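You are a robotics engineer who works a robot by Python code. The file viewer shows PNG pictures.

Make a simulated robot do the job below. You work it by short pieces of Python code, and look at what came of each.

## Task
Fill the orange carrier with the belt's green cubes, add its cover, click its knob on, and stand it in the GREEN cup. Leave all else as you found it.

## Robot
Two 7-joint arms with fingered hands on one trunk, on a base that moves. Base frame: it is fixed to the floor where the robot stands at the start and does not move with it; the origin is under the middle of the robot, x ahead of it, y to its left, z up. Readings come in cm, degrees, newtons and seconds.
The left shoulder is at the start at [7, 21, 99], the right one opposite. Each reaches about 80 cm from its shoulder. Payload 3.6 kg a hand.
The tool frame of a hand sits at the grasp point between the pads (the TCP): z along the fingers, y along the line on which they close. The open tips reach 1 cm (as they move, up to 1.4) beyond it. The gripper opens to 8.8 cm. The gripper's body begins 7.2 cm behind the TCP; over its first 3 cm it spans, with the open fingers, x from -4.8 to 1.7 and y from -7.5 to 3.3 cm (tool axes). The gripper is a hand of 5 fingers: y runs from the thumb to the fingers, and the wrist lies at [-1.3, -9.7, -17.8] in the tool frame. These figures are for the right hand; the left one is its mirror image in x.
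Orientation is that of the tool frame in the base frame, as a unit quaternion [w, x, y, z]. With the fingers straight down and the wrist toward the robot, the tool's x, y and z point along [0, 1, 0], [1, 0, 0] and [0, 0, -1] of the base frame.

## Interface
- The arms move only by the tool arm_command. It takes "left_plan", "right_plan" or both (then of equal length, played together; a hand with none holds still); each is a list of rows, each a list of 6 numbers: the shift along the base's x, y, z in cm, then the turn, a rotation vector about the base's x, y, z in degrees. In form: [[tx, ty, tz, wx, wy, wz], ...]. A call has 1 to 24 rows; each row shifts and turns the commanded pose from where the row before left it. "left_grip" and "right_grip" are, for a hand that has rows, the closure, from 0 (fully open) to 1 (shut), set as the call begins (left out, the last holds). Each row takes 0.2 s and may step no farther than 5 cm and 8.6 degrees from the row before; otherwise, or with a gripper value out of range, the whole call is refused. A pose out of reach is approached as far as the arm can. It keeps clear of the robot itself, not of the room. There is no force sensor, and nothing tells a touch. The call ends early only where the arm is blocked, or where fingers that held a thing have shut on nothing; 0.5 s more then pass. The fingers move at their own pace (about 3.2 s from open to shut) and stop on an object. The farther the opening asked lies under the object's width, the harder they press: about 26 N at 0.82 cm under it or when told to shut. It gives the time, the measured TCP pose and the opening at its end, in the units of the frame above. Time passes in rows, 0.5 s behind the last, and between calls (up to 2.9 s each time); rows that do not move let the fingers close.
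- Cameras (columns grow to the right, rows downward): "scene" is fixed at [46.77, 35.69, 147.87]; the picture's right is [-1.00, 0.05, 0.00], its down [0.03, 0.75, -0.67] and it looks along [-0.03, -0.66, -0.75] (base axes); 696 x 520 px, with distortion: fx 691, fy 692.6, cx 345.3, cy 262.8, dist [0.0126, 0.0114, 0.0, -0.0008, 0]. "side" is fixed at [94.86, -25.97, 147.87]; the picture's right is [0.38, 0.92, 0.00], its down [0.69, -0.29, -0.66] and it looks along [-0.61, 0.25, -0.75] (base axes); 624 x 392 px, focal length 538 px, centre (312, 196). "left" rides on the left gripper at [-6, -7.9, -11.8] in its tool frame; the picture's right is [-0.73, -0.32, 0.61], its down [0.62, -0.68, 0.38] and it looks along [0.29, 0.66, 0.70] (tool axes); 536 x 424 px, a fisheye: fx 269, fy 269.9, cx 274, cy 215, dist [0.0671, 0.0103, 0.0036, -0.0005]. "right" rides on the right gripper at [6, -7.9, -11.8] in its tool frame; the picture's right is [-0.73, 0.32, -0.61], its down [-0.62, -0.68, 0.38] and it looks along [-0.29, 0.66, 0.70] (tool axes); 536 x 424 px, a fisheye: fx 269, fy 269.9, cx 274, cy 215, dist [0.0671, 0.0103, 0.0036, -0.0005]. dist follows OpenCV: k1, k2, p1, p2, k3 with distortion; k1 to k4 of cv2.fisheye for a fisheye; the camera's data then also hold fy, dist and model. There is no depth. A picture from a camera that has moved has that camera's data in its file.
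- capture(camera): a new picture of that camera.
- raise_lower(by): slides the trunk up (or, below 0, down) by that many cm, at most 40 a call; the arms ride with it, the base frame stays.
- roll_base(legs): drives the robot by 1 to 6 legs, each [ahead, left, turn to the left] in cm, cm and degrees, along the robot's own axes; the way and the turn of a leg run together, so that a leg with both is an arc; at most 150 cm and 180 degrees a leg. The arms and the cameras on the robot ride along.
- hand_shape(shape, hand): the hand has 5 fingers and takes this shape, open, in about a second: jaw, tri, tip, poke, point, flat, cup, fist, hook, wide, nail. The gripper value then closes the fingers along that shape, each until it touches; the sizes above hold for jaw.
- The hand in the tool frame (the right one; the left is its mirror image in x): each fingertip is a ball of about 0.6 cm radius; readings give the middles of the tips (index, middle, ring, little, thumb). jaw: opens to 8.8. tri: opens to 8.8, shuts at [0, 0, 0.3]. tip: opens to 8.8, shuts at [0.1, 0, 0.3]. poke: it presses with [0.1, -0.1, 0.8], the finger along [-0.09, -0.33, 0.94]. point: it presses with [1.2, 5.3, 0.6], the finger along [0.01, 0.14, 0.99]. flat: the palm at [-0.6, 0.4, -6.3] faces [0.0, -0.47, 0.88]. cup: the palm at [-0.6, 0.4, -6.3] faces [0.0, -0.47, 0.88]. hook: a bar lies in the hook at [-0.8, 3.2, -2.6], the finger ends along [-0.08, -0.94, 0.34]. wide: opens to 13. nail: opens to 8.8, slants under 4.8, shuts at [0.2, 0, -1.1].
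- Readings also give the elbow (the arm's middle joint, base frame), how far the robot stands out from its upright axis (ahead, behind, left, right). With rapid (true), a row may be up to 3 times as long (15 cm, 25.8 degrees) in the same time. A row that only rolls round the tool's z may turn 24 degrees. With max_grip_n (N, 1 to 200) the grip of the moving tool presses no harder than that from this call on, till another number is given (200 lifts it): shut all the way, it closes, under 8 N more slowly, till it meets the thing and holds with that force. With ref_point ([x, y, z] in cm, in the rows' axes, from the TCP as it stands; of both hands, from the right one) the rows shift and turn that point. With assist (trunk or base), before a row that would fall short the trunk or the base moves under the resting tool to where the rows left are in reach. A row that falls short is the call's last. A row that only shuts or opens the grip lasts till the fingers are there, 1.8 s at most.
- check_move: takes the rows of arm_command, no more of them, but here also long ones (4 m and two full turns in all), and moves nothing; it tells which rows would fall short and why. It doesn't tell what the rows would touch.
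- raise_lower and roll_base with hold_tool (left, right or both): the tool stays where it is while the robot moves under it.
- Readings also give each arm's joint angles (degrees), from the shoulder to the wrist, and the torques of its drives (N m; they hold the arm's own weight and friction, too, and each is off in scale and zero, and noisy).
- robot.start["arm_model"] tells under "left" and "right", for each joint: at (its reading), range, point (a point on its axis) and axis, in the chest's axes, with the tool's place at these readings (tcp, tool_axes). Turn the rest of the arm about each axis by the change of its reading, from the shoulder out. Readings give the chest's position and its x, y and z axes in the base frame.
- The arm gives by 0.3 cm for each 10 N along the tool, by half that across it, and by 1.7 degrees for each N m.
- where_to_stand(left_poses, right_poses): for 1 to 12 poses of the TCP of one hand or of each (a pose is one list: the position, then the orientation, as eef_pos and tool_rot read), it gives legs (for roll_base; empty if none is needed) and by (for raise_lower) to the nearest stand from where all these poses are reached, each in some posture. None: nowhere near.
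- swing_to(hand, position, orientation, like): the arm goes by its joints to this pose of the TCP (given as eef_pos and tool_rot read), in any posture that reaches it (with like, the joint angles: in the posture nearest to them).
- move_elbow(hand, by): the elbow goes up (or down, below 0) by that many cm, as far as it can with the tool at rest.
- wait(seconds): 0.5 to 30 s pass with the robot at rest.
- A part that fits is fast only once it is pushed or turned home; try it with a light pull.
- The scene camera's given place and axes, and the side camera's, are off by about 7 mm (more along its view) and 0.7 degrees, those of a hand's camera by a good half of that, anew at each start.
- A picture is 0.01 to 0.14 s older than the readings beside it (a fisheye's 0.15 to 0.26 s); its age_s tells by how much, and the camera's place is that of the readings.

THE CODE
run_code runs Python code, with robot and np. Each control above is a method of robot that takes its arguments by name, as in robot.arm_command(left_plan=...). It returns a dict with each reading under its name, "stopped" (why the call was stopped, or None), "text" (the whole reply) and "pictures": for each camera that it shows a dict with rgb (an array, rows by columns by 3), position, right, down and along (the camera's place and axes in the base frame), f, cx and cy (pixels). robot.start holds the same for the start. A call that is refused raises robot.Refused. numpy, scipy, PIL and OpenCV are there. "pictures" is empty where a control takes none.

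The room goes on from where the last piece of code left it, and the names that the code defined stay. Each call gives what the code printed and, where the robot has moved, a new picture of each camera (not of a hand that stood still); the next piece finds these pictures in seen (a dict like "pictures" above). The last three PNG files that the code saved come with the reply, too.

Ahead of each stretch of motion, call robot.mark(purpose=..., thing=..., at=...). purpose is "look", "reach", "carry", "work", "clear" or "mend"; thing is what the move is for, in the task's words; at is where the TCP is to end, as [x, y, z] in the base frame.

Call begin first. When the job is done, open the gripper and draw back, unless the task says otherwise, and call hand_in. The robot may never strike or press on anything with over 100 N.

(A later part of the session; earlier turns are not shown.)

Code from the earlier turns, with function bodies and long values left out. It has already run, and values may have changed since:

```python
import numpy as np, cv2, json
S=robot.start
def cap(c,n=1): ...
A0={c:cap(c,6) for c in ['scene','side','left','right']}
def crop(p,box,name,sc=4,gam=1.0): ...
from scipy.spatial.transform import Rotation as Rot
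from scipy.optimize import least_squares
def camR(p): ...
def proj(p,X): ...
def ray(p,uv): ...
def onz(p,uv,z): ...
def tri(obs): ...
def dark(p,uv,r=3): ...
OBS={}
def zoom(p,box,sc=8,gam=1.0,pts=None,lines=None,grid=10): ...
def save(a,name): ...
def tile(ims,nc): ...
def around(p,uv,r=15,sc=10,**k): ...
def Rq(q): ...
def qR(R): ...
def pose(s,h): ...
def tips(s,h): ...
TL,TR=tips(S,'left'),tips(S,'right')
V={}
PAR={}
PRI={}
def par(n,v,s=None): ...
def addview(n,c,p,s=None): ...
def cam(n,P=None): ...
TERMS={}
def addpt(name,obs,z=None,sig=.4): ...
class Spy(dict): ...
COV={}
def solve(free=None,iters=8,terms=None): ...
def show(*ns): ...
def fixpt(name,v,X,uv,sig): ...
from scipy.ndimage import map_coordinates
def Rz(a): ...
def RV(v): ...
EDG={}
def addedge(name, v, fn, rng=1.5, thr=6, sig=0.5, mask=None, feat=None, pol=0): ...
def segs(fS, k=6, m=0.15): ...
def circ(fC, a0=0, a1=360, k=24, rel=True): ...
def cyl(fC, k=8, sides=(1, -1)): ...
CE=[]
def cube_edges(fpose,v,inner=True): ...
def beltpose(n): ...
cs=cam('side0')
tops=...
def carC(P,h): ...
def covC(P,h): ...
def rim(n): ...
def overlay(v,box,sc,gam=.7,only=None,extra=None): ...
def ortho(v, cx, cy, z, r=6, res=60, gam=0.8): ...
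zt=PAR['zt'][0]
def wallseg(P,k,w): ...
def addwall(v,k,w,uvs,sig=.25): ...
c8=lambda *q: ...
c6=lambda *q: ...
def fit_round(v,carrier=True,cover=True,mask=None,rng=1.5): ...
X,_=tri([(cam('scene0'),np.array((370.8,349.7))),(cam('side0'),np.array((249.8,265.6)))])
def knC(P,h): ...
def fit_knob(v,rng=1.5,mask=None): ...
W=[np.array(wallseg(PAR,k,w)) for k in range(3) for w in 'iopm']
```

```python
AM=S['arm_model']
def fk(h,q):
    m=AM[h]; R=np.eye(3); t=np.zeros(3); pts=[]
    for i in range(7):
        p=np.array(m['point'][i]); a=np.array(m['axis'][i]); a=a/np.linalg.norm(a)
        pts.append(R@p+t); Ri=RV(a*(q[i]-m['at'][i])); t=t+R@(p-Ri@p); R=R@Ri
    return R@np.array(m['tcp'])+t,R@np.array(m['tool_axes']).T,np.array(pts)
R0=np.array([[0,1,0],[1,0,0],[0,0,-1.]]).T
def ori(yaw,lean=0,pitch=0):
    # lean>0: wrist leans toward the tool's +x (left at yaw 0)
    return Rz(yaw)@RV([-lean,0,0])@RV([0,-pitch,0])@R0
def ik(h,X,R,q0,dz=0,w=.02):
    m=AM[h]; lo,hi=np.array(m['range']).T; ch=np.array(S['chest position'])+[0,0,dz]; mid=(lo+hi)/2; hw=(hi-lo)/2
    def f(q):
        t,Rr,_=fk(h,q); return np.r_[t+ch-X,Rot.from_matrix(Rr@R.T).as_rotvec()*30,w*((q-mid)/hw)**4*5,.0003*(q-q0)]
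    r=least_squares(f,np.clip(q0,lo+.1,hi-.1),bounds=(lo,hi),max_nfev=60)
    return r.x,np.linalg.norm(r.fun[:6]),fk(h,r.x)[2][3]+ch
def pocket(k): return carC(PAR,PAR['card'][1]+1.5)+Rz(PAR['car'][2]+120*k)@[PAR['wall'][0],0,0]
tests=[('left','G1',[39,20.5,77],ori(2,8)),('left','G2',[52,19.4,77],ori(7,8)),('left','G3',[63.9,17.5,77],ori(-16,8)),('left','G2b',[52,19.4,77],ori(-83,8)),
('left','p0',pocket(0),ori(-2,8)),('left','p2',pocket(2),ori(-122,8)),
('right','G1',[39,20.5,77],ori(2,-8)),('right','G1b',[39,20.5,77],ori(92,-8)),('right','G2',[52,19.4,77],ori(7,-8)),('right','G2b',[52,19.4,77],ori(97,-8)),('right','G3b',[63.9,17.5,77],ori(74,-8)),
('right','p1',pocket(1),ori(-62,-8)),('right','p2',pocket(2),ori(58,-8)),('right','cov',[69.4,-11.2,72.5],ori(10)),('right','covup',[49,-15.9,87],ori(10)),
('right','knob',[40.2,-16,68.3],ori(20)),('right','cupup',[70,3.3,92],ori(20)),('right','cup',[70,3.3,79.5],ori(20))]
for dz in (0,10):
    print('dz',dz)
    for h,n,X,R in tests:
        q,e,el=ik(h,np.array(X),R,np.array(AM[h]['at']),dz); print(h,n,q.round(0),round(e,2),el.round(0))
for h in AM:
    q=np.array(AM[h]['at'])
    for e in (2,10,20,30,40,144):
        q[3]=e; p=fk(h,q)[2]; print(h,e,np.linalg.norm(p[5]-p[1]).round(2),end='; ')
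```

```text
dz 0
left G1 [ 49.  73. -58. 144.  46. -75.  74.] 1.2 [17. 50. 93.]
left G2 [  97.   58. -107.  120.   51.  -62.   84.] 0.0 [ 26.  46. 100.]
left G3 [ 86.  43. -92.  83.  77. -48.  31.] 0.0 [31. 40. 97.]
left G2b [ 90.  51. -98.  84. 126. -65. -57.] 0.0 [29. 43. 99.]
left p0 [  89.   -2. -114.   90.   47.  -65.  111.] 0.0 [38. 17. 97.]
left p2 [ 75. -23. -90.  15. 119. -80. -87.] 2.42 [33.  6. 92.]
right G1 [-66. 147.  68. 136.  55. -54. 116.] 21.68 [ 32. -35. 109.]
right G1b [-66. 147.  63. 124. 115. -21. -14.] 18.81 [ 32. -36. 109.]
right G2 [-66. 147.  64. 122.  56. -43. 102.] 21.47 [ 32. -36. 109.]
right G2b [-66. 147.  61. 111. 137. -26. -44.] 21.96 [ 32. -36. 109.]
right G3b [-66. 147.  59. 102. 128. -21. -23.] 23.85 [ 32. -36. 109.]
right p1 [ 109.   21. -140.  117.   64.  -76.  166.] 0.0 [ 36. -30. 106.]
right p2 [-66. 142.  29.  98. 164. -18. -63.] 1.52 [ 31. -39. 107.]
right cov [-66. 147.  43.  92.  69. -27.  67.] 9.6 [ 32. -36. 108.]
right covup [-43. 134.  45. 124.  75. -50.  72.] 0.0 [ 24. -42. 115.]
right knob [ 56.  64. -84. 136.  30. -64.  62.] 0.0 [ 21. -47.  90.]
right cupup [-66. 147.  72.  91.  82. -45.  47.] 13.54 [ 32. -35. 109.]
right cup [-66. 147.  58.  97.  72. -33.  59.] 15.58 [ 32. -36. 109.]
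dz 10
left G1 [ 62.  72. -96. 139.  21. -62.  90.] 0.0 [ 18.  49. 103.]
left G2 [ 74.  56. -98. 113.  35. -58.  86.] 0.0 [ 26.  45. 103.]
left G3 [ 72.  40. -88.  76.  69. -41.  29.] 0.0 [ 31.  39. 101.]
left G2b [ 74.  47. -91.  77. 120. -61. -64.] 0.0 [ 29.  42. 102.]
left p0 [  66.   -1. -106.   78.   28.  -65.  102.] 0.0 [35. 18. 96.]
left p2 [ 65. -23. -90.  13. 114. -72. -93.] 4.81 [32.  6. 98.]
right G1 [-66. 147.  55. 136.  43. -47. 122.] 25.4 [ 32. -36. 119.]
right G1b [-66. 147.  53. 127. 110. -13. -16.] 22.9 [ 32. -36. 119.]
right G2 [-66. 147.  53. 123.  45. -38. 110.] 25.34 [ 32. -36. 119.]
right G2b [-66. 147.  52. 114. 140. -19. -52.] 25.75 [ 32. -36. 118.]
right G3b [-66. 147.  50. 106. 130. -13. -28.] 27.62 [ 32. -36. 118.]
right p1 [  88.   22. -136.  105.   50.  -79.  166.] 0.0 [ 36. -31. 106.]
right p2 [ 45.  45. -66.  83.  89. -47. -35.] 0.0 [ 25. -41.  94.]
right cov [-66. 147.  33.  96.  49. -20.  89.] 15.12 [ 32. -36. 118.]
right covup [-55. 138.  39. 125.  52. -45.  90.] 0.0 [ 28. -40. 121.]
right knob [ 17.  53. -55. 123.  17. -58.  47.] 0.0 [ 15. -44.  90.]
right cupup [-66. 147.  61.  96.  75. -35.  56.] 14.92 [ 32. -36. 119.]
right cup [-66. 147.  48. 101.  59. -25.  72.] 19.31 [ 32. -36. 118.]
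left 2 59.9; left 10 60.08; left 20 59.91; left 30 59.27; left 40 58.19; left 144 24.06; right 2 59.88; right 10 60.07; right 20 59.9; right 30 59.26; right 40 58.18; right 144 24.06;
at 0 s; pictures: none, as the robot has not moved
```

```python
qn=np.array([60,30,-80,90,50,-55,50.])
for dz in (0,6,12):
    print('dz',dz)
    for h,n,X,R in tests:
        q,e,el=ik(h,np.array(X),R,qn,dz); print(h,n,q.round(0),round(e,2),el.round(0))
def rv(R): return np.degrees(Rot.from_matrix(R).as_rotvec())
def chk(h,poses,s=None):
    t,R=pose(s or S,h); rows=[]
    for X,Rn in poses:
        rows.append([*map(float,np.array(X)-t),*map(float,rv(Rn@R.T))]); t,R=np.array(X),Rn
    return robot.check_move(**{h+'_plan':rows})['text']
print(chk('left',[([63.9,17.5,85],ori(-16,8)),([63.9,17.5,77],ori(-16,8)),([63.9,17.5,85],ori(-16,8)),(pocket(0)+[0,0,10],ori(-2,8)),(pocket(0),ori(-2,8))]))
print(chk('left',[([39,20.5,85],ori(2,8)),([39,20.5,77],ori(2,8))]))
print(chk('right',[([48,-10,92],ori(5,-8)),([52,19.4,85],ori(7,-8)),([52,19.4,77],ori(7,-8))]))
```

```text
dz 0
left G1 [ 37.  71. -45. 144.  45. -78.  71.] 1.2 [16. 49. 91.]
left G2 [  94.   58. -104.  120.   51.  -63.   83.] 0.0 [ 26.  46. 100.]
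left G3 [ 80.  43. -83.  83.  73. -53.  29.] 0.0 [31. 40. 95.]
left G2b [ 88.  51. -96.  84. 125. -66. -57.] 0.0 [29. 43. 98.]
left p0 [  88.   -1. -113.   90.   47.  -66.  110.] 0.0 [38. 18. 97.]
left p2 [ 75. -23. -90.  15. 119. -80. -87.] 2.42 [33.  6. 92.]
right G1 [ 110.  -18. -112.   97.   67.  -69.  125.] 0.0 [ 34.  -9. 108.]
right G1b [ 83.  -1. -90.  84.  97. -53.  -9.] 0.0 [ 38. -18.  95.]
right G2 [  96.   -9. -106.   76.   62.  -63.   94.] 0.0 [ 37. -13. 102.]
right G2b [ 84. -16. -89.  34. 119. -69. -52.] 0.0 [ 36. -10.  96.]
right G3b [ 85. -21. -87.  11. 117. -61. -48.] 3.59 [35. -7. 97.]
right p1 [ 109.   21. -141.  117.   64.  -76.  166.] 0.0 [ 36. -30. 107.]
right p2 [ 62.  54. -77.  95.  95. -50. -24.] 0.0 [ 26. -44.  90.]
right cov [ 79.  23. -88.  63.  60. -53.  38.] 0.0 [ 36. -30.  94.]
right covup [ 118.   54. -111.  124.   71.  -64.   66.] 0.0 [ 25. -44. 108.]
right knob [ 66.  64. -94. 136.  29. -61.  67.] 0.0 [ 22. -47.  92.]
right cupup [102.  -2. -93.  36.  87. -63.  21.] 0.0 [ 37. -17. 105.]
right cup [ 85.   1. -82.  43.  66. -58.  26.] 0.0 [ 38. -19.  97.]
dz 6
left G1 [ 67.  75. -93. 143.  30. -65.  86.] 0.0 [ 17.  50. 101.]
left G2 [ 80.  57. -98. 117.  41. -61.  84.] 0.0 [ 26.  45. 101.]
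left G3 [ 72.  41. -81.  80.  68. -48.  28.] 0.0 [31. 39. 98.]
left G2b [ 78.  49. -91.  81. 120. -64. -60.] 0.0 [ 29.  42. 100.]
left p0 [  75.   -1. -109.   84.   35.  -66.  106.] 0.0 [36. 18. 96.]
left p2 [ 69. -23. -90.  14. 115. -75. -90.] 3.71 [32.  6. 95.]
right G1 [  98.  -18. -115.   95.   57.  -72.  126.] 0.0 [ 35.  -9. 108.]
right G1b [ 74.  -1. -91.  81.  90. -52. -12.] 0.0 [ 37. -17.  97.]
right G2 [  85.  -10. -104.   73.   51.  -64.   93.] 0.0 [ 37. -13. 102.]
right G2b [ 77. -20. -86.  24. 114. -68. -60.] 0.01 [34. -8. 99.]
right G3b [ 79. -20. -90.  11. 118. -56. -51.] 4.22 [ 34.  -8. 100.]
right p1 [  97.   21. -139.  111.   56.  -77.  167.] 0.0 [ 36. -30. 106.]
right p2 [ 53.  50. -72.  88.  92. -47. -30.] 0.0 [ 25. -43.  93.]
right cov [ 71.  20. -83.  57.  54. -49.  36.] 0.0 [ 35. -29.  96.]
right covup [ 106.   55. -109.  125.   59.  -63.   70.] 0.0 [ 27. -44. 110.]
right knob [ 49.  61. -86. 129.  20. -58.  65.] 0.0 [ 20. -46.  94.]
right cupup [ 93.   0. -84.  42.  73. -62.  25.] 0.0 [ 38. -18. 107.]
right cup [ 78.  -1. -80.  40.  60. -53.  25.] 0.0 [ 37. -18.  99.]
dz 12
left G1 [ 48.  71. -84. 136.  18. -62.  87.] 0.0 [ 17.  49. 103.]
left G2 [ 65.  55. -91. 111.  32. -58.  84.] 0.0 [ 25.  45. 103.]
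left G3 [ 63.  38. -76.  74.  63. -44.  25.] 0.0 [ 31.  38. 100.]
left G2b [ 69.  46. -87.  75. 117. -62. -65.] 0.0 [ 29.  41. 103.]
left p0 [ 58.  -1. -99.  74.  22. -65.  96.] 0.0 [33. 18. 95.]
left p2 [ 63. -23. -90.  12. 113. -70. -94.] 5.44 [31.  6. 99.]
right G1 [  84.  -17. -117.   89.   45.  -74.  124.] 0.0 [ 35.  -9. 107.]
right G1b [ 65.  -2. -90.  75.  84. -51. -18.] 0.0 [ 35. -17.  98.]
right G2 [  72.  -10. -100.   67.   39.  -63.   89.] 0.0 [ 35. -13. 102.]
right G2b [ 71. -23. -90.  16. 116. -64. -68.] 0.86 [ 33.  -6. 102.]
right G3b [ 74. -20. -97.  11. 124. -50. -55.] 5.32 [ 34.  -8. 103.]
right p1 [  84.   22. -134.  102.   47.  -79.  165.] 0.0 [ 36. -31. 106.]
right p2 [ 45.  44. -68.  79.  91. -45. -38.] 0.0 [ 25. -40.  95.]
right cov [ 63.  15. -77.  46.  49. -43.  31.] 0.0 [ 35. -26.  98.]
right covup [  92.   55. -105.  124.   48.  -62.   72.] 0.0 [ 27. -44. 111.]
right knob [ 34.  56. -78. 120.  13. -53.  62.] 0.0 [ 19. -45.  96.]
right cupup [ 84.   1. -79.  43.  63. -59.  26.] 0.0 [ 38. -18. 109.]
right cup [ 73.  -5. -82.  29.  61. -45.  21.] 0.0 [ 36. -15. 103.]
every row is in reach
left fingertips at the last pose, as now bent (base frame): [[53.9, -13.8, 67.9], [54.0, -12.4, 67.6], [54.1, -11.0, 67.7], [53.9, -9.5, 69.1], [44.0, -13.0, 67.9]]
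left hand would fall short: row 1, 2 (row 1: joint 4 at its end (1 is at the shoulder); short by 2.7 cm and 1.0 degrees; the last pose is in reach with the trunk moved by 5.0 cm; with assist the robot looks for a place from which the rows are in reach)
left fingertips at the last pose, as now bent (base frame): [[43.8, 20.2, 77.0], [43.9, 21.6, 76.7], [43.8, 23.0, 76.8], [43.6, 24.5, 78.2], [33.9, 20.4, 77.0]]
every row is in reach
right fingertips at the last pose, as now bent (base frame): [[56.7, 20.7, 77.1], [57.0, 19.3, 76.8], [57.1, 17.9, 76.9], [57.1, 16.4, 78.3], [46.9, 18.9, 77.1]]
at 0 s; pictures: scene, side
```

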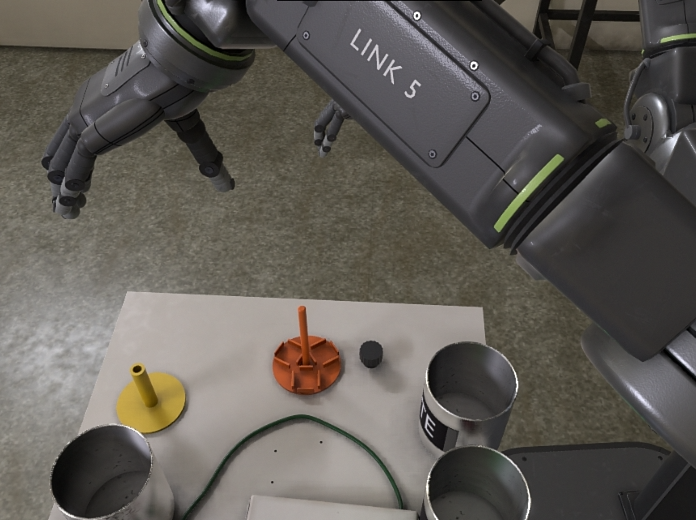

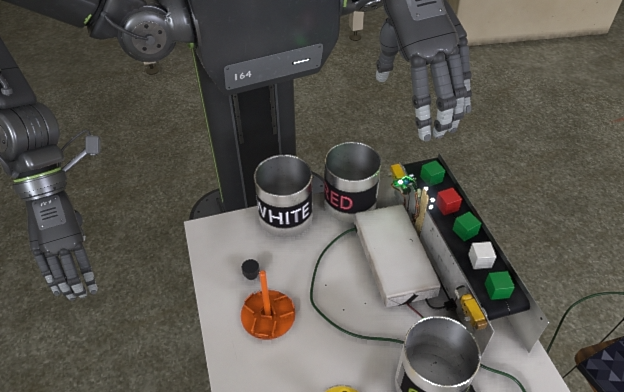

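```python
from scipy.spatial.transform import Slerp
from scipy.ndimage import gaussian_filter1d
ST=dict(S); CMD={h:pose(S,h) for h in('left','right')}
def upd(r):
    for k,v in r.items():
        if k not in('pictures','text'): ST[k]=v
    if r.get('stopped'): print('STOPPED:',r['stopped'])
    return r
def path(h,wps,v=4.,w=7.,n=None,rnd=.06):
    # smooth, eased rows from the commanded pose through the waypoints
    Xs=[CMD[h][0]]+[np.array(x,float) for x,_ in wps]; Rs=[CMD[h][1]]
    for _,R in wps: Rs.append(Rs[-1] if R is None else R)
    d=[max(np.linalg.norm(Xs[i+1]-Xs[i])/v,np.linalg.norm(rv(Rs[i+1]@Rs[i].T))/w,1e-4) for i in range(len(wps))]
    s=np.r_[0,np.cumsum(d)]; T=s[-1]; s/=T
    u=np.linspace(0,1,401); X=np.stack([np.interp(u,s,np.array(Xs)[:,k]) for k in range(3)],1)
    if len(wps)>1 and rnd:
        E=np.r_[2*X[0]-X[:0:-1],X,2*X[-1]-X[-2::-1]]; X=gaussian_filter1d(E,400*rnd,axis=0)[400:801]
    sl=Slerp(s,Rot.from_matrix(Rs))
    if n is None: n=int(np.ceil(T+(1.8 if T>3 else .5 if T>1 else 0)))
    wt=np.ones(n)
    if n>=5: wt[[0,-1]]=.35; wt[[1,-2]]=.75
    elif n>=3: wt[[0,-1]]=.75
    uu=np.clip(np.r_[0,np.cumsum(wt)/wt.sum()],0,1)
    Pn=np.stack([np.interp(uu,u,X[:,k]) for k in range(3)],1); Rn=sl(uu).as_matrix()
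    return [[*map(float,Pn[i+1]-Pn[i]),*map(float,rv(Rn[i+1]@Rn[i].T))] for i in range(n)]
def status(h):
    t,R=pose(ST,h); print(h,'t',ST['t'],'pos',t,'err',t-CMD[h][0],'rot err',rv(R@CMD[h][1].T),'open',ST[h+'_opening'],'q',ST[h+'_joint angles'],'elbow',ST[h+'_elbow'],'chest',ST['chest position'])
def play(plans,**k):
    n=max(len(p) for p in plans.values())
    for h in plans: plans[h]=plans[h]+[[0.]*6]*(n-len(plans[h]))
    for i in range(0,n,24):
        r=upd(robot.arm_command(**{h+'_plan':p[i:i+24] for h,p in plans.items()},**k))
        for h,p in plans.items():
            t,R=CMD[h]
            for row in p[i:i+24]: t=t+row[:3]; R=RV(row[3:])@R
            CMD[h]=(t,R)
        if r.get('stopped'): print(r['text']); break
    for h in plans: status(h)
    return r
def go(h,wps,grip=None,v=4.,w=7.,n=None,rnd=.06,**k):
    if grip is not None: k[h+'_grip']=grip
    return play({h:path(h,wps,v,w,n,rnd)},**k)
def shot(tag,cams,n=4):
    for c in cams: addview(c+tag,c,cap(c,n),dict(ST))
g3=beltpose('G3')(PAR)[0]
tgt=g3+[0,-.1,6]
robot.mark(purpose='reach',thing='green cube',at=[float(x) for x in g3+[0,0,1]])
upd(robot.hand_shape(shape='tri',hand='left')); print(ST['left_fingertips'])
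r=go('left',[(tgt+[0,0,5],ori(PAR['G3'][2],8)),(tgt,None)],grip=.45)
print(r['text'])
shot('1',['left','side','scene'])
```

```text
[[-0.72, 4.93, 0.16], [0.81, 4.96, 0.32], [2.12, -0.58, -4.19], [3.07, -0.81, -4.73], [0.06, -5.02, 0.06]]
left t 4.7 pos [63.82 17.37 82.66] err [-0.05 -0.03  0.13] rot err [ 0.07  0.09 -0.04] open 4.74 q [111.6, 39.5, -121.8, 83.6, 98.6, -38.2, 29.7] elbow [30.73, 38.71, 106.85] chest [0.32, -0.1, 98.98]
t: 4.7
left_eef_pos: [63.82, 17.37, 82.66]
left_tool_rot: [0.041, 0.797, 0.6, -0.056]
left_opening: 4.74
left_shape: tri
left_fingertips: [[-0.7, 2.9, 0.43], [0.76, 3.03, 0.28], [2.04, -0.64, -4.61], [3.2, -0.72, -5.15], [-0.02, -3.09, 0.2]]
left_joint angles: [111.6, 39.5, -121.8, 83.6, 98.6, -38.2, 29.7]
left_joint torques: [15.03, -1.13, 5.98, -2.07, -0.41, 0.62, 0.17]
left_elbow: [30.73, 38.71, 106.85]
right_eef_pos: [40.58, -39.74, 83.7]
right_tool_rot: [-0.001, 0.707, 0.708, 0.001]
right_opening: 8.78
right_shape: jaw
right_fingertips: [[0.45, 4.91, 0.16], [-0.88, 5.04, 0.26], [-2.27, 5.03, 0.03], [-3.6, 4.86, -1.54], [-0.05, -4.98, 0.06]]
right_joint angles: [7.8, 130.8, -29.6, 128.9, 85.6, -19.5, 41.8]
right_joint torques: [5.32, 12.25, 5.92, -1.32, -0.11, 0.35, 0.1]
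right_elbow: [6.75, -45.16, 118.22]
left joints allow a turn about the tool's z of: [70.0, -90.0]
trunk travel left (down, up): [-52.6, 41.4]
robot x, y, heading: [0.11, -0.18, -0.1]
stands out: [69.9, 26.7, 46.3, 52.5]
chest position: [0.32, -0.1, 98.98]
chest axes: [[1.0, 0.0, -0.0024], [0.0, 1.0, 0.0005], [0.0024, -0.0005, 1.0]]
at 5 s; pictures: scene, left, side
```

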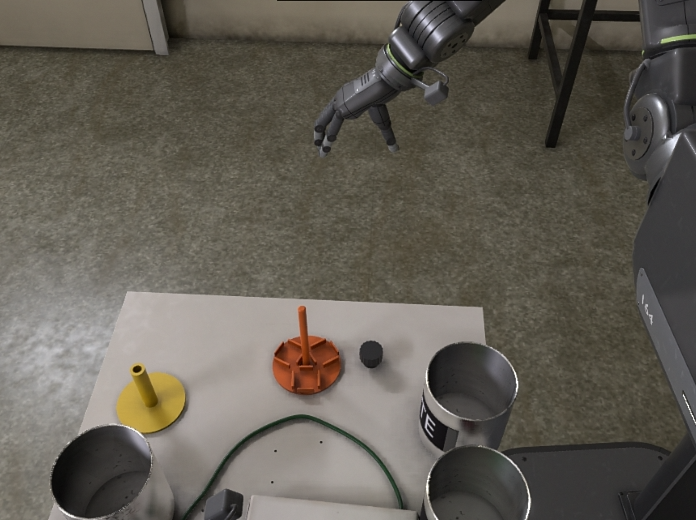

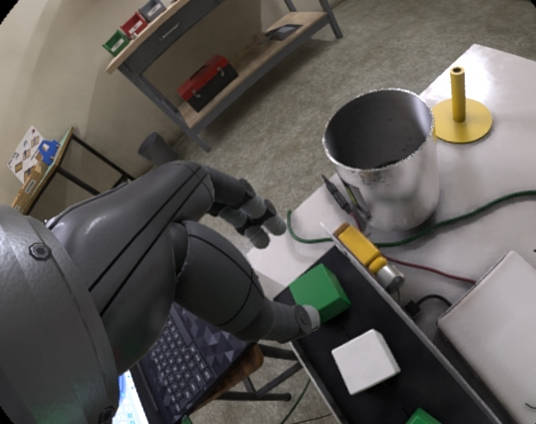

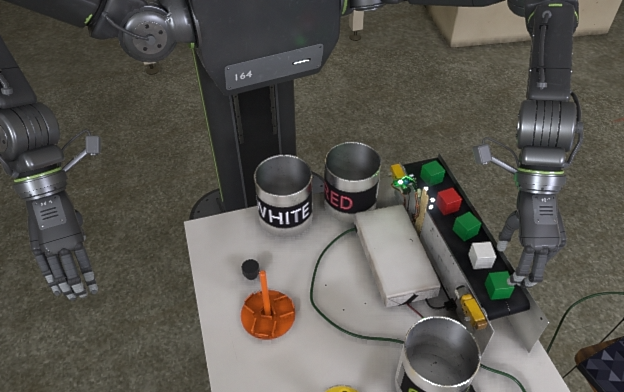

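```python
from matplotlib.path import Path as MPath
```

```text
Traceback (most recent call last):
  File "code12", line 2, in <module>
    from matplotlib.path import Path as MPath
ModuleNotFoundError: No module named 'matplotlib'
at 5 s; pictures: none, as the robot has not moved
```

```python
def outside(*polys):
    return lambda e: all(cv2.pointPolygonTest(np.array(p,np.float32),(float(e[0]),float(e[1])),False)<0 for p in polys)
def cubelines(fp): 
    C,R=fp(PAR); a=PAR['a'][0]; return [np.linspace(C+R@A*a,C+R@B*a,5) for A,B,_,_ in CE]
save(overlay('left1',(235,190,445,424),5,extra=cubelines(beltpose('G3'))+cubelines(beltpose('WH'))),'a.png')
c=cam('left1')
print({k:proj(c,PAR[k])[0] for k in ['tFR','tube','rail','mark']})
save(tile([around(V['left1'],proj(c,PAR[k])[0],pts=proj(c,PAR[k])) for k in ['tFR','tube','rail','mark']],4),'b.png')
save(tile([zoom(V['side1'],(470,200,580,310),6,.7,pts=proj(cam('side1'),tips(ST,'left'))),zoom(V['scene1'],(305,70,415,170),6,.7,pts=proj(cam('scene1'),tips(ST,'right')))],2),'c.png')
```

```text
{'tFR': array([473.78,  45.09]), 'tube': array([456.58,  71.45]), 'rail': array([321.72, 223.32]), 'mark': array([530.25, 403.93])}
at 5 s; pictures: a.png, b.png, c.png
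```

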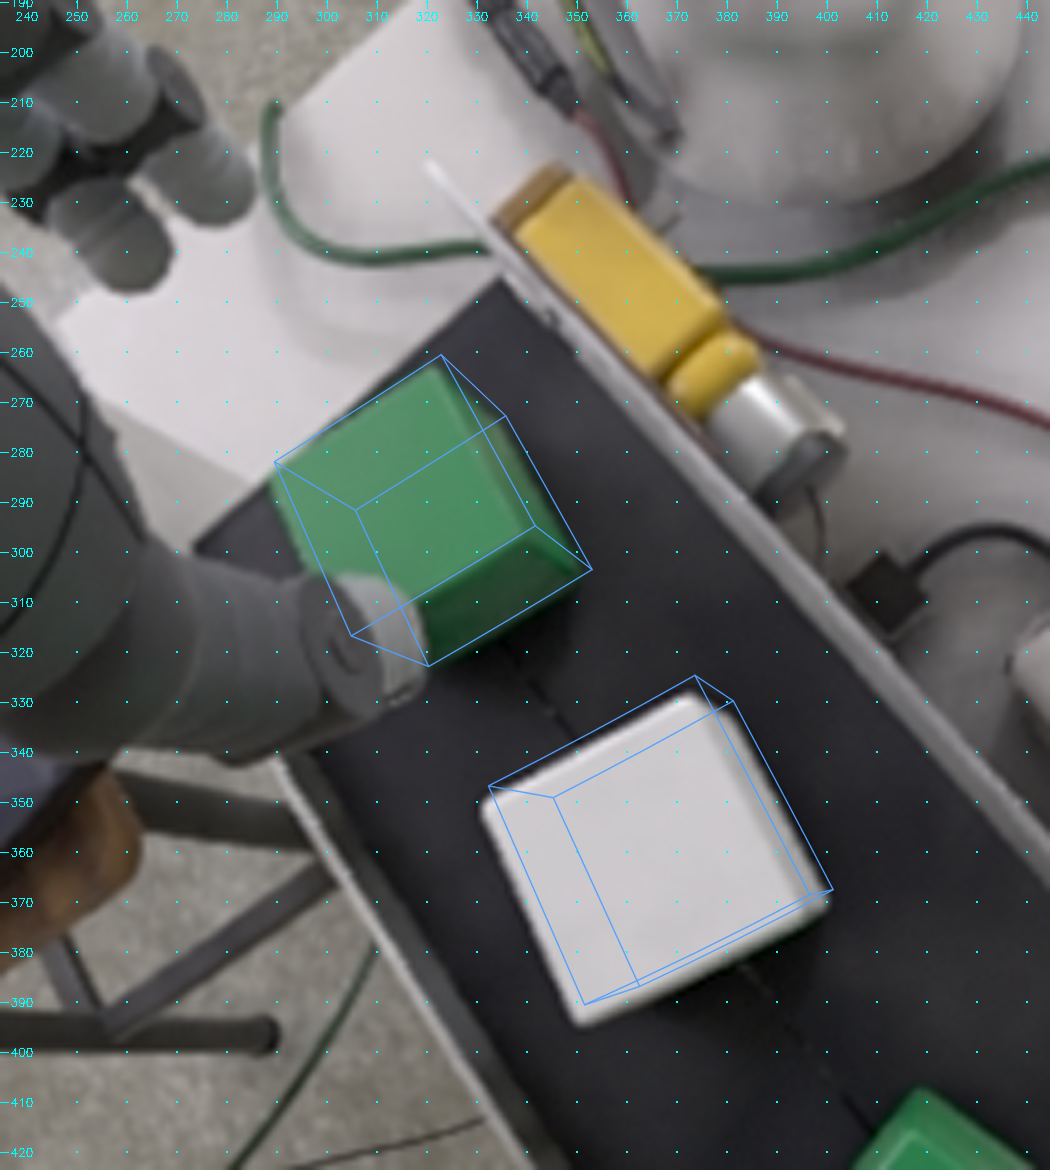

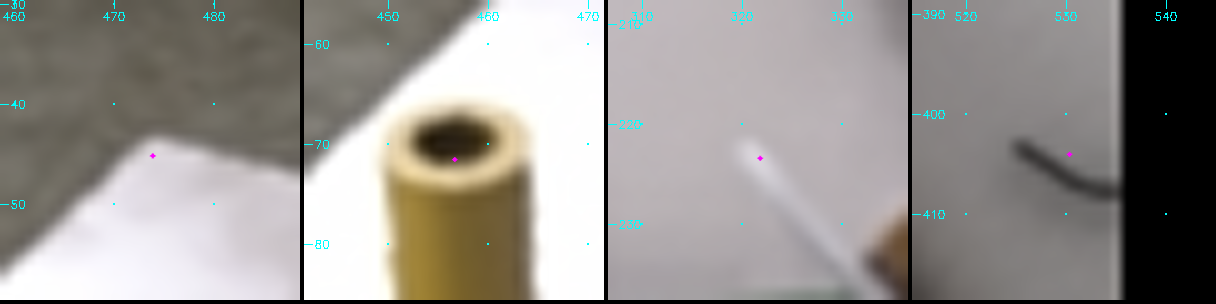

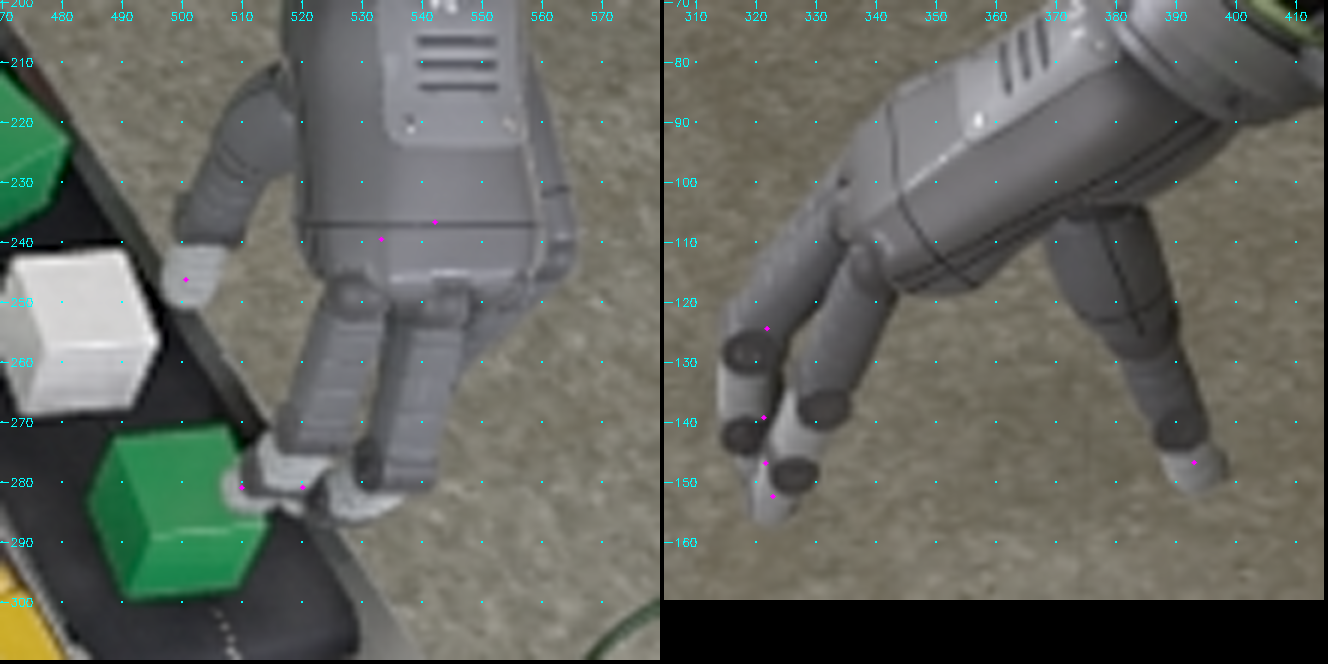

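```python
par('rr',.12,.04)
def cubefn(fpose,v,inner=True,k=5,m=.15):
    C,R=fpose(PAR); cp=R.T@(cam(v)['position']-C); a=PAR['a'][0]; E=[]
    for A,B,n1,n2 in CE:
        f1=cp@n1>a/2; f2=cp@n2>a/2; D=np.linalg.norm(cp)
        if f1!=f2: E.append((A,B,n1+n2,True))
        elif inner and f1 and f2 and min(cp@n1,cp@n2)-a/2>.12*D: E.append((A,B,n1+n2,False))
    A=np.array([e[0] for e in E]);B=np.array([e[1] for e in E]);N=np.array([e[2] for e in E]);sil=np.array([e[3] for e in E])
    def fn(P,cp,e):
        C,R=fpose(P); a=P['a'][0]; rr=P['rr'][0]; c=R.T@(cp-C)
        A2=A*a-N*rr; B2=B*a-N*rr
        n=np.cross(B-A,c-A2); n/=np.linalg.norm(n,axis=1)[:,None]; n*=np.sign((n*N).sum(1))[:,None]
        n=np.where(sil[:,None],n,N/np.sqrt(2))
        t=(np.linspace(m,1-m,k)+e)[None,:,None]
        return C+((A2+rr*n)[:,None,:]+(B2-A2)[:,None,:]*t).reshape(-1,3)@R.T
    return fn
def drop(*pre):
    for k in list(TERMS):
        if k.startswith(pre): del TERMS[k]
drop('g2','wa@')
addpt('tFR',{'left1':(473.6,42.7)}); addpt('tube',{'left1':(456.6,69.6)},sig=.25); addpt('rail',{'left1':(320.2,221.8)},sig=.6)
thumb=[(240,290),(300,301),(316,302),(323,315),(323,330),(290,345),(240,345)]
fixpt('lt','side1',tips(ST,'left')[4],(501.3,246.5),1.2); fixpt('rt','scene1',tips(ST,'right')[4],(393.5,147),1.2); fixpt('ri','scene1',tips(ST,'right')[0],(322.5,152.7),1.2)
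for it in range(3):
    for n in tops: addedge(n,'side0',cubefn(beltpose(n),'side0',k=3,m=.25))
    addedge('G2','left0',cubefn(beltpose('G2'),'left0',k=3,m=.25))
    for n in('G3','WH'): addedge(n,'left1',cubefn(beltpose(n),'left1',inner=it>0),4 if it==0 else 1.5,mask=outside(thumb))
    if it: addedge('G2','left1',cubefn(beltpose('G2'),'left1',inner=False,k=8,m=.08),3)
    fit_round('left1',carrier=False,rng=3 if it==0 else 1.5,mask=lambda e:e[0]>437)
    solve()
show('cam','v_','z','a','rr','G','RD','WH','car','cov','wall','kn','cup')
def rms(f=''):
    print({k:round(float(np.sqrt(np.mean(np.minimum(t(PAR)**2,9)))),1) for k,t in TERMS.items() if f in k and len(t(PAR))})
rms()
save(overlay('left1',(275,250,445,424),6),'a.png')
save(overlay('left1',(425,55,505,150),10),'b.png')
```

```text
cam_scene [-0.83  0.09  0.42  0.77  0.82  1.24] +- [0.11 0.11 0.1  0.18 0.19 0.15]
cam_side [ 0.32 -0.34  0.15  0.05  0.03  0.1 ] +- [0.13 0.13 0.1  0.19 0.2  0.13]
cam_left [ 0.07 -0.08  0.26 -0.01 -0.05  0.03] +- [0.1  0.1  0.1  0.09 0.08 0.1 ]
cam_right [-0.03 -0.52 -0.25  0.14 -0.21  0.71] +- [0.14 0.1  0.12 0.09 0.1  0.12]
v_left0 [ 0.   -0.04 -0.03 -0.05  0.   -0.05] +- [0.05 0.05 0.05 0.04 0.04 0.04]
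v_right0 [-0.   -0.02 -0.01  0.   -0.    0.01] +- [0.06 0.06 0.06 0.04 0.04 0.04]
zt [66.17] +- [0.11]
a [3.02] +- [0.02]
zb [75.14] +- [0.11]
G1 [38.83 20.46  2.01] +- [0.12 0.11 1.51]
RD [45.82 19.53 -0.63] +- [0.11 0.1  1.54]
G2 [51.84 19.39  7.74] +- [0.1  0.09 0.91]
WH [ 57.9   18.31 -17.51] +- [0.1  0.08 0.48]
G3 [ 63.71  17.5  -15.61] +- [0.1  0.08 0.39]
car [ 48.95 -15.78  88.  ] +- [0.07 0.06 0.19]
card [ 4.6   0.44  0.48 12.62] +- [0.02 0.04 0.01 0.06]
cov [ 69.22 -11.11] +- [0.08 0.07]
covd [4.37 0.42 0.86 8.22 0.49] +- [0.02 0.05 0.01 0.04 0.01]
cupd [ 5.21 77.79] +- [0.02 0.11]
cupG [69.87  3.35] +- [0.09 0.09]
cupW [29.55 -5.38] +- [0.1 0.1]
cupR [31.28  7.76] +- [0.11 0.11]
wall [2.65 1.71 1.2  1.24] +- [0.01 0.01 0.03 0.29]
carb [-0.] +- [0.05]
covb [0.4] +- [0.05]
knob [ 40.19 -15.91] +- [0.08 0.07]
knobd [1.54 2.71 1.8  1.07] +- [0.02 0.06 0.5  0.03]
v_left1 [-0.    0.04  0.04  0.05 -0.    0.05] +- [0.05 0.05 0.05 0.04 0.04 0.04]
rr [0.08] +- [0.03]
{'d1@scene0': 0.1, 'd1@side0': 0.7, 'd1@left0': 0.5, 'd1@z': 0.3, 'd2@scene0': 0.1, 'd2@side0': 0.2, 'd2@left0': 0.3, 'd2@right0': 0.1, 'd2@z': 0.0, 'd3@scene0': 0.2, 'd3@side0': 0.3, 'd3@left0': 0.4, 'd3@right0': 0.3, 'd3@z': 0.2, 'tFR@scene0': 0.0, 'tFR@left0': 0.8, 'tFR@right0': 0.1, 'tFR@z': 0.1, 'tNR@scene0': 0.2, 'tNR@side0': 0.3, 'tNR@z': 0.1, 'post@scene0': 0.7, 'post@side0': 0.2, 'post@left0': 1.0, 'post@right0': 0.5, 'tube@scene0': 0.5, 'tube@left0': 0.5, 'tube@right0': 0.3, 'mark@side0': 0.2, 'mark@left0': 0.3, 'rail@side0': 0.9, 'rail@left0': 1.3, 'li@side0': 0.3, 'lt@side0': 0.1, 'ri@side0': 0.6, 'lt@scene0': 0.3, 'f0@right0': 0.7, 'f0@left0': 0.8, 'f1@right0': 0.1, 'f1@left0': 0.5, 'f2@right0': 0.6, 'f2@left0': 0.2, 'post@tie': 0.2, 'tube@tie': 0.1, 'G1@side0': 0.7, 'RD@side0': 0.6, 'G2@side0':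 0.8, 'WH@side0': 0.5, 'G3@side0': 0.4, 'G2@left0': 1.0, 'carF@scene0': 1.0, 'carN@scene0': 0.7, 'carP@scene0': 0.8, 'covF@scene0': 0.3, 'covN@scene0': 0.5, 'covP@scene0': 0.5, 'covH@scene0': 0.4, 'carF@side0': 0.9, 'carN@side0': 0.4, 'carP@side0': 0.5, 'carF@left0': 1.1, 'carN@left0': 0.6, 'carP@left0': 1.1, 'covF@left0': 0.3, 'covN@left0': 0.9, 'covP@left0': 1.0, 'covH@left0': 0.4, 'carF@right0': 1.0, 'carN@right0': 0.8, 'carP@right0': 0.5, 'covF@right0': 0.4, 'covN@right0': 1.1, 'covP@right0': 0.5, 'covH@right0': 0.5, 'wall0m@scene0': 1.6, 'wall0p@scene0': 0.6, 'wall0i@scene0': 0.3, 'wall0o@scene0': 0.8, 'wall2p@scene0': 1.8, 'wall2m@scene0': 1.4, 'wall2o@scene0': 0.7, 'wall1m@scene0': 1.5, 'wall1p@scene0': 0.8, 'wall1o@scene0': 0.8, 'wall1i@right0': 1.7, 'wall1o@right0': 0.5, 'wall1m@right0': 0.8, 'wall1p@right0': 1.4, 'wall2p@right0': 1.6, 'wall2m@right0': 1.8, 'wall2o@right0': 0.1, 'wall2i@right0': 1.3, 'wall0p@right0': 2.1, 'wall0o@right0': 0.1, 'knT@scene0': 0.3, 'knS@scene0': 0.5, 'knB@scene0': 0.2, 'knT@side0': 0.3, 'knS@side0': 0.7, 'knB@side0': 0.1, 'cupG@scene0': 0.7, 'cupG@side0': 0.5, 'cupG@left0': 0.5, 'cupW@scene0': 0.4, 'cupR@scene0': 0.4, 'cupW@side0': 0.4, 'cupR@side0': 0.5, 'tFR@left1': 0.7, 'tube@left1': 0.1, 'rail@left1': 0.4, 'lt@side1': 0.5, 'rt@scene1': 0.3, 'ri@scene1': 0.4, 'G3@left1': 0.7, 'WH@left1': 0.7, 'covF@left1': 0.2, 'covN@left1': 0.2, 'covP@left1': 0.3, 'covH@left1': 0.2, 'G2@left1': 0.6}
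at 5 s; pictures: a.png, b.png
```

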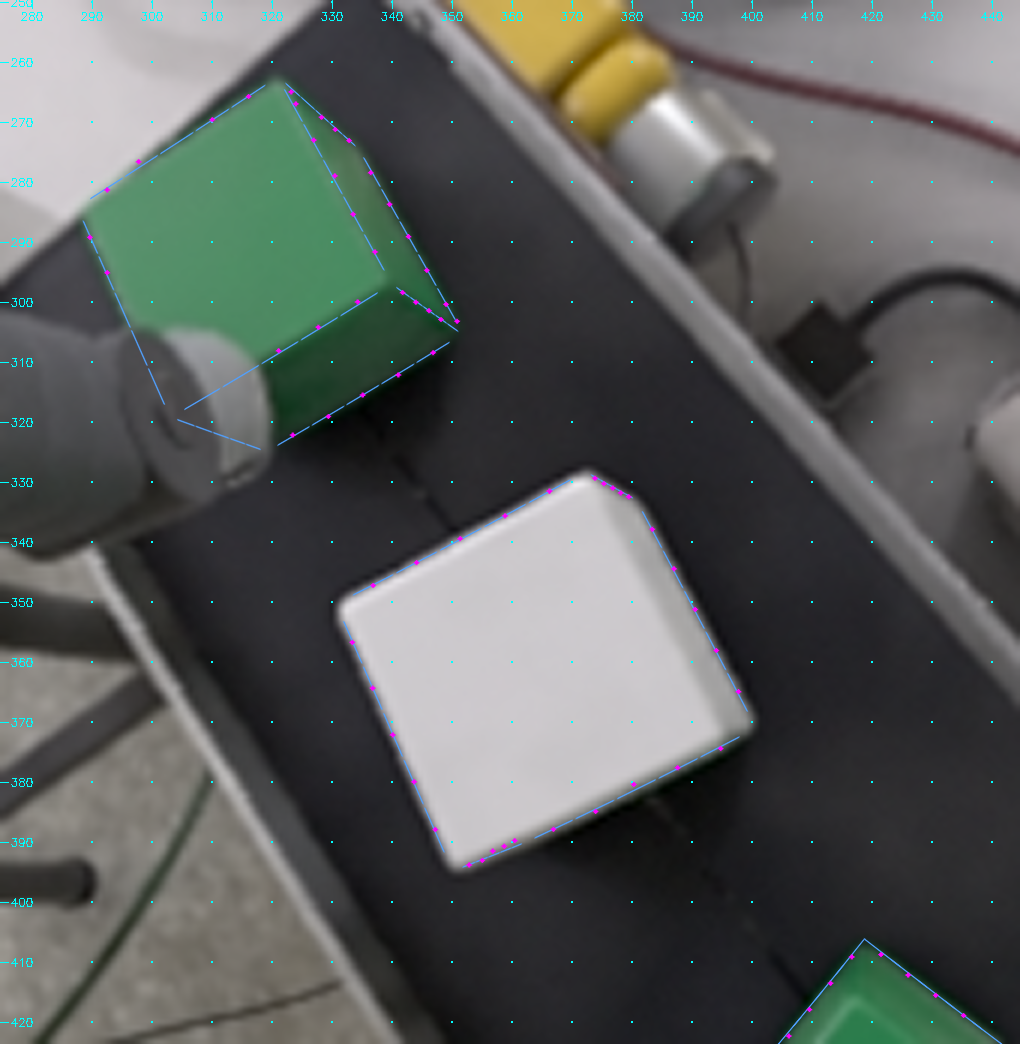

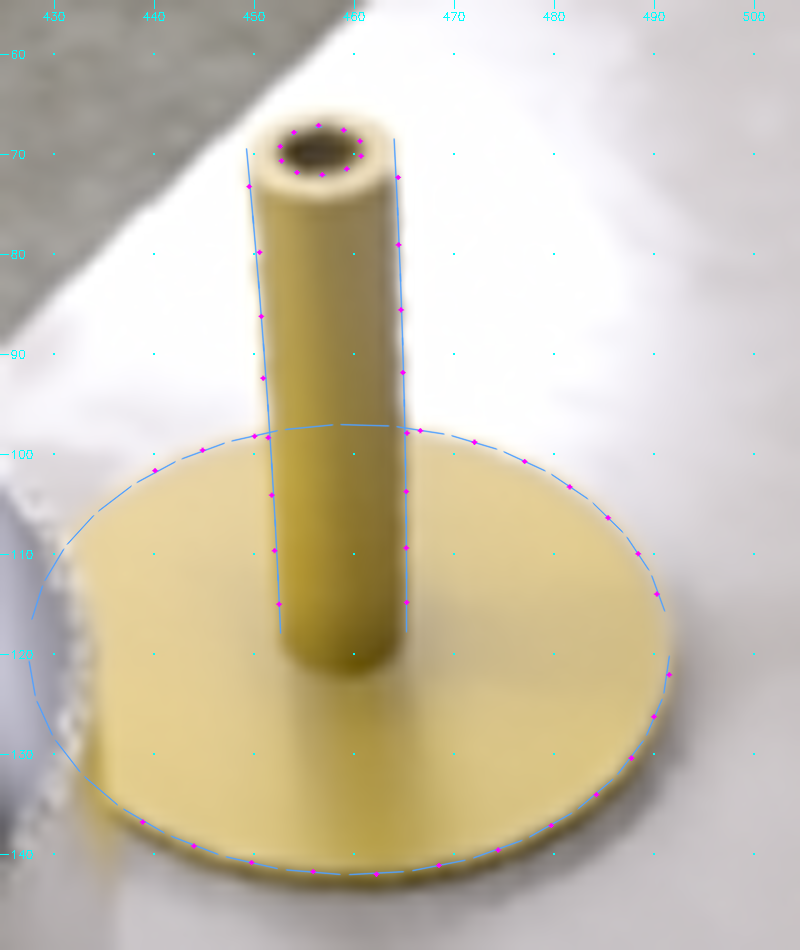

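```python
Z=[0.]*6
g3=beltpose('G3')(PAR)[0]; gp=g3+[0.03,0.05,0.6]
robot.mark(purpose='reach',thing='green cube',at=[float(x) for x in gp])
go('left',[(gp,ori(PAR['G3'][2],8))],grip=.5,v=1.6)
r=play({'left':[Z]},left_grip=1.,max_grip_n=10); print(ST['left_fingertips'])
shot('2',['left','side'])
save(tile([overlay('left2',(215,190,375,350),4,extra=cubelines(beltpose('G3'))),overlay('side2',(460,230,550,320),7,extra=cubelines(beltpose('G3')))],2),'a.png')
```

```text
left t 6.3 pos [63.66 17.62 77.51] err [-0.08  0.07  0.26] rot err [-0.01  0.05 -0.03] open 4.29 q [107.4, 38.7, -125.3, 83.9, 93.7, -31.8, 33.9] elbow [31.69, 38.73, 105.02] chest [0.33, -0.1, 99.03]
left t 8.0 pos [63.65 17.62 77.52] err [-0.09  0.07  0.27] rot err [-0.02  0.06  0.04] open 2.55 q [107.4, 38.8, -125.3, 83.9, 93.7, -31.8, 33.9] elbow [31.69, 38.73, 105.02] chest [0.33, -0.1, 99.03]
[[-0.74, 1.71, 0.23], [0.76, 1.82, 0.33], [2.16, -0.64, -5.04], [2.99, -0.68, -5.65], [-0.03, -1.98, 0.19]]
at 8 s; pictures: scene, left, side, a.png
```

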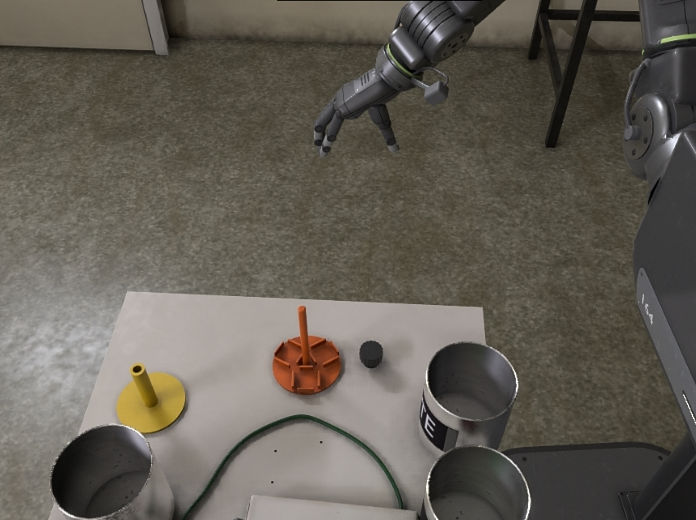

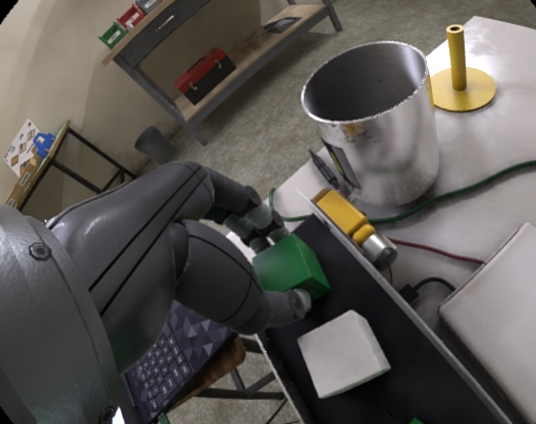

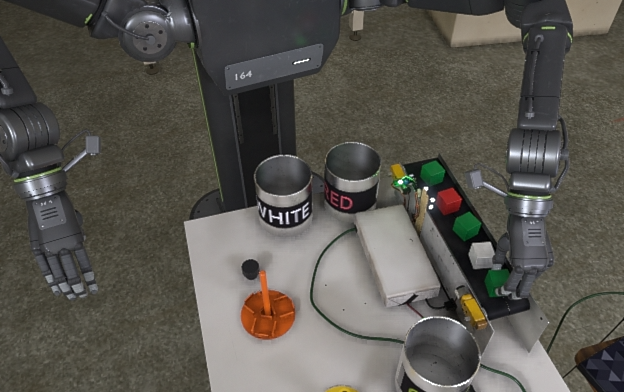

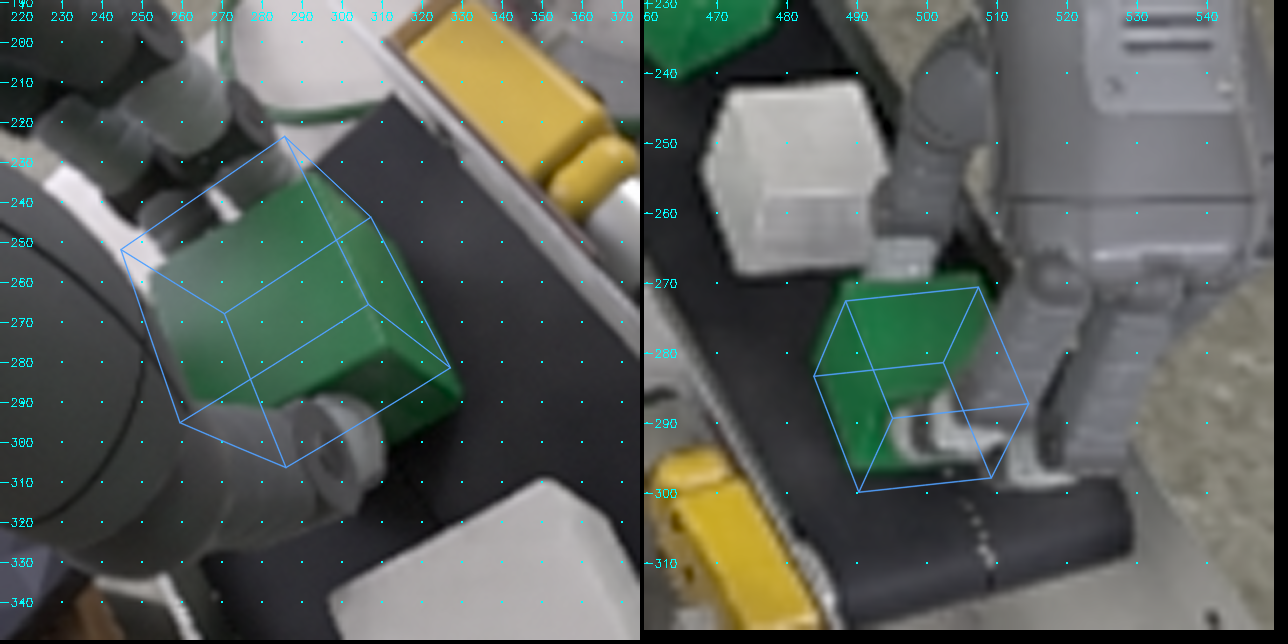

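```python
def held(n,h,v):
    t,R=pose(V[v]['s'],h)
    return lambda P:(t+R@P[n][:3],R@HB[n]@RV(P[n][3:]))
HB={}
def newheld(n,h,C,Rw,s=None):
    t,R=pose(s or ST,h); HB[n]=R.T@Rw; par(n,[*(R.T@(C-t)),0,0,0],[1,1,1,5,5,5])
grn=lambda im:(im[:,:,1]-.5*(im[:,:,0]+im[:,:,2]))
newheld('H3','left',beltpose('G3')(PAR)[0]+Rz(-15.6)@[-.55,0,0],Rz(-15.6))
c=cam('left2')
fingL=[(200,200),(280,200),(284,234),(250,256),(258,275),(266,288),(284,288),(300,284),(312,291),(314,312),(300,335),(200,340)]
fingS=[(493,285),(502,283),(509,273),(512,250),(550,250),(550,302),(505,302),(493,294)]; thS=[(489,255),(502,255),(502,271),(489,271)]
for it in range(3):
    addedge('H3','left2',cubefn(held('H3','left','left2'),'left2',k=7,m=.1),3 if it==0 else 1.5,mask=outside(fingL))
    addedge('H3','side2',cubefn(held('H3','left','side2'),'side2'),1.5,mask=outside(fingS))
    solve(free=['H3'])
for it in range(2):
    addedge('WH','left2',cubefn(beltpose('WH'),'left2'),2.5)
    fit_round('left2',carrier=False,rng=2,mask=lambda e:e[0]>436)
    solve()
show('cam','v_','z','a','rr','H3','WH','car','cov')
print(held('H3','left','left2')(PAR)); rms('2')
save(tile([overlay('left2',(235,210,345,320),6),overlay('side2',(470,250,530,310),10)],2),'a.png')
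```

```text
cam_scene [-0.84  0.07  0.37  0.81  0.82  1.12] +- [0.11 0.11 0.09 0.18 0.19 0.14]
cam_side [ 0.3  -0.39  0.15  0.11  0.03 -0.01] +- [0.13 0.13 0.1  0.19 0.2  0.13]
cam_left [ 0.07 -0.01  0.18 -0.12 -0.02  0.03] +- [0.1  0.1  0.1  0.08 0.08 0.1 ]
cam_right [-0.09 -0.52 -0.33  0.17 -0.15  0.73] +- [0.14 0.1  0.12 0.09 0.1  0.11]
v_left0 [-0.   -0.03 -0.02 -0.03  0.   -0.04] +- [0.05 0.05 0.05 0.04 0.04 0.04]
v_right0 [-0.   -0.02 -0.01  0.   -0.    0.01] +- [0.06 0.06 0.06 0.04 0.04 0.04]
zt [66.02] +- [0.1]
a [3.03] +- [0.02]
zb [74.99] +- [0.1]
WH [ 57.89  18.36 -17.4 ] +- [0.09 0.08 0.39]
car [ 48.94 -15.82  88.03] +- [0.07 0.06 0.19]
card [ 4.61  0.45  0.48 12.68] +- [0.02 0.04 0.01 0.06]
cov [ 69.26 -11.13] +- [0.08 0.07]
covd [4.39 0.38 0.86 8.24 0.49] +- [0.02 0.04 0.01 0.04 0.01]
carb [0.02] +- [0.05]
covb [0.4] +- [0.04]
v_left1 [-0.09  0.03  0.05  0.13  0.03  0.1 ] +- [0.05 0.05 0.05 0.03 0.03 0.03]
rr [0.09] +- [0.03]
v_left2 [ 0.09  0.01 -0.02 -0.11 -0.03 -0.05] +- [0.05 0.05 0.05 0.03 0.03 0.03]
H3 [ 0.13 -0.33  0.95  0.05  0.47 -2.72] +- [0.08 0.09 0.1  0.32 0.49 0.31]
(array([63.33, 17.71, 76.56]), array([[ 0.95,  0.31,  0.01],
       [-0.31,  0.95, -0.  ],
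       [-0.01,  0.  ,  1.  ]]))
{'d2@scene0': 0.1, 'd2@side0': 0.2, 'd2@left0': 0.2, 'd2@right0': 0.1, 'd2@z': 0.1, 'f2@right0': 0.5, 'f2@left0': 0.3, 'G2@side0': 0.8, 'G2@left0': 1.0, 'wall2p@scene0': 1.8, 'wall2m@scene0': 1.4, 'wall2o@scene0': 0.7, 'wall2p@right0': 1.6, 'wall2m@right0': 1.7, 'wall2o@right0': 0.1, 'wall2i@right0': 1.3, 'G2@left1': 0.7, 'H3@left2': 1.0, 'H3@side2': 0.9, 'WH@left2': 1.4, 'covF@left2': 0.5, 'covN@left2': 0.3, 'covP@left2': 0.5, 'covH@left2': 2.6}
at 8 s; pictures: a.png
```

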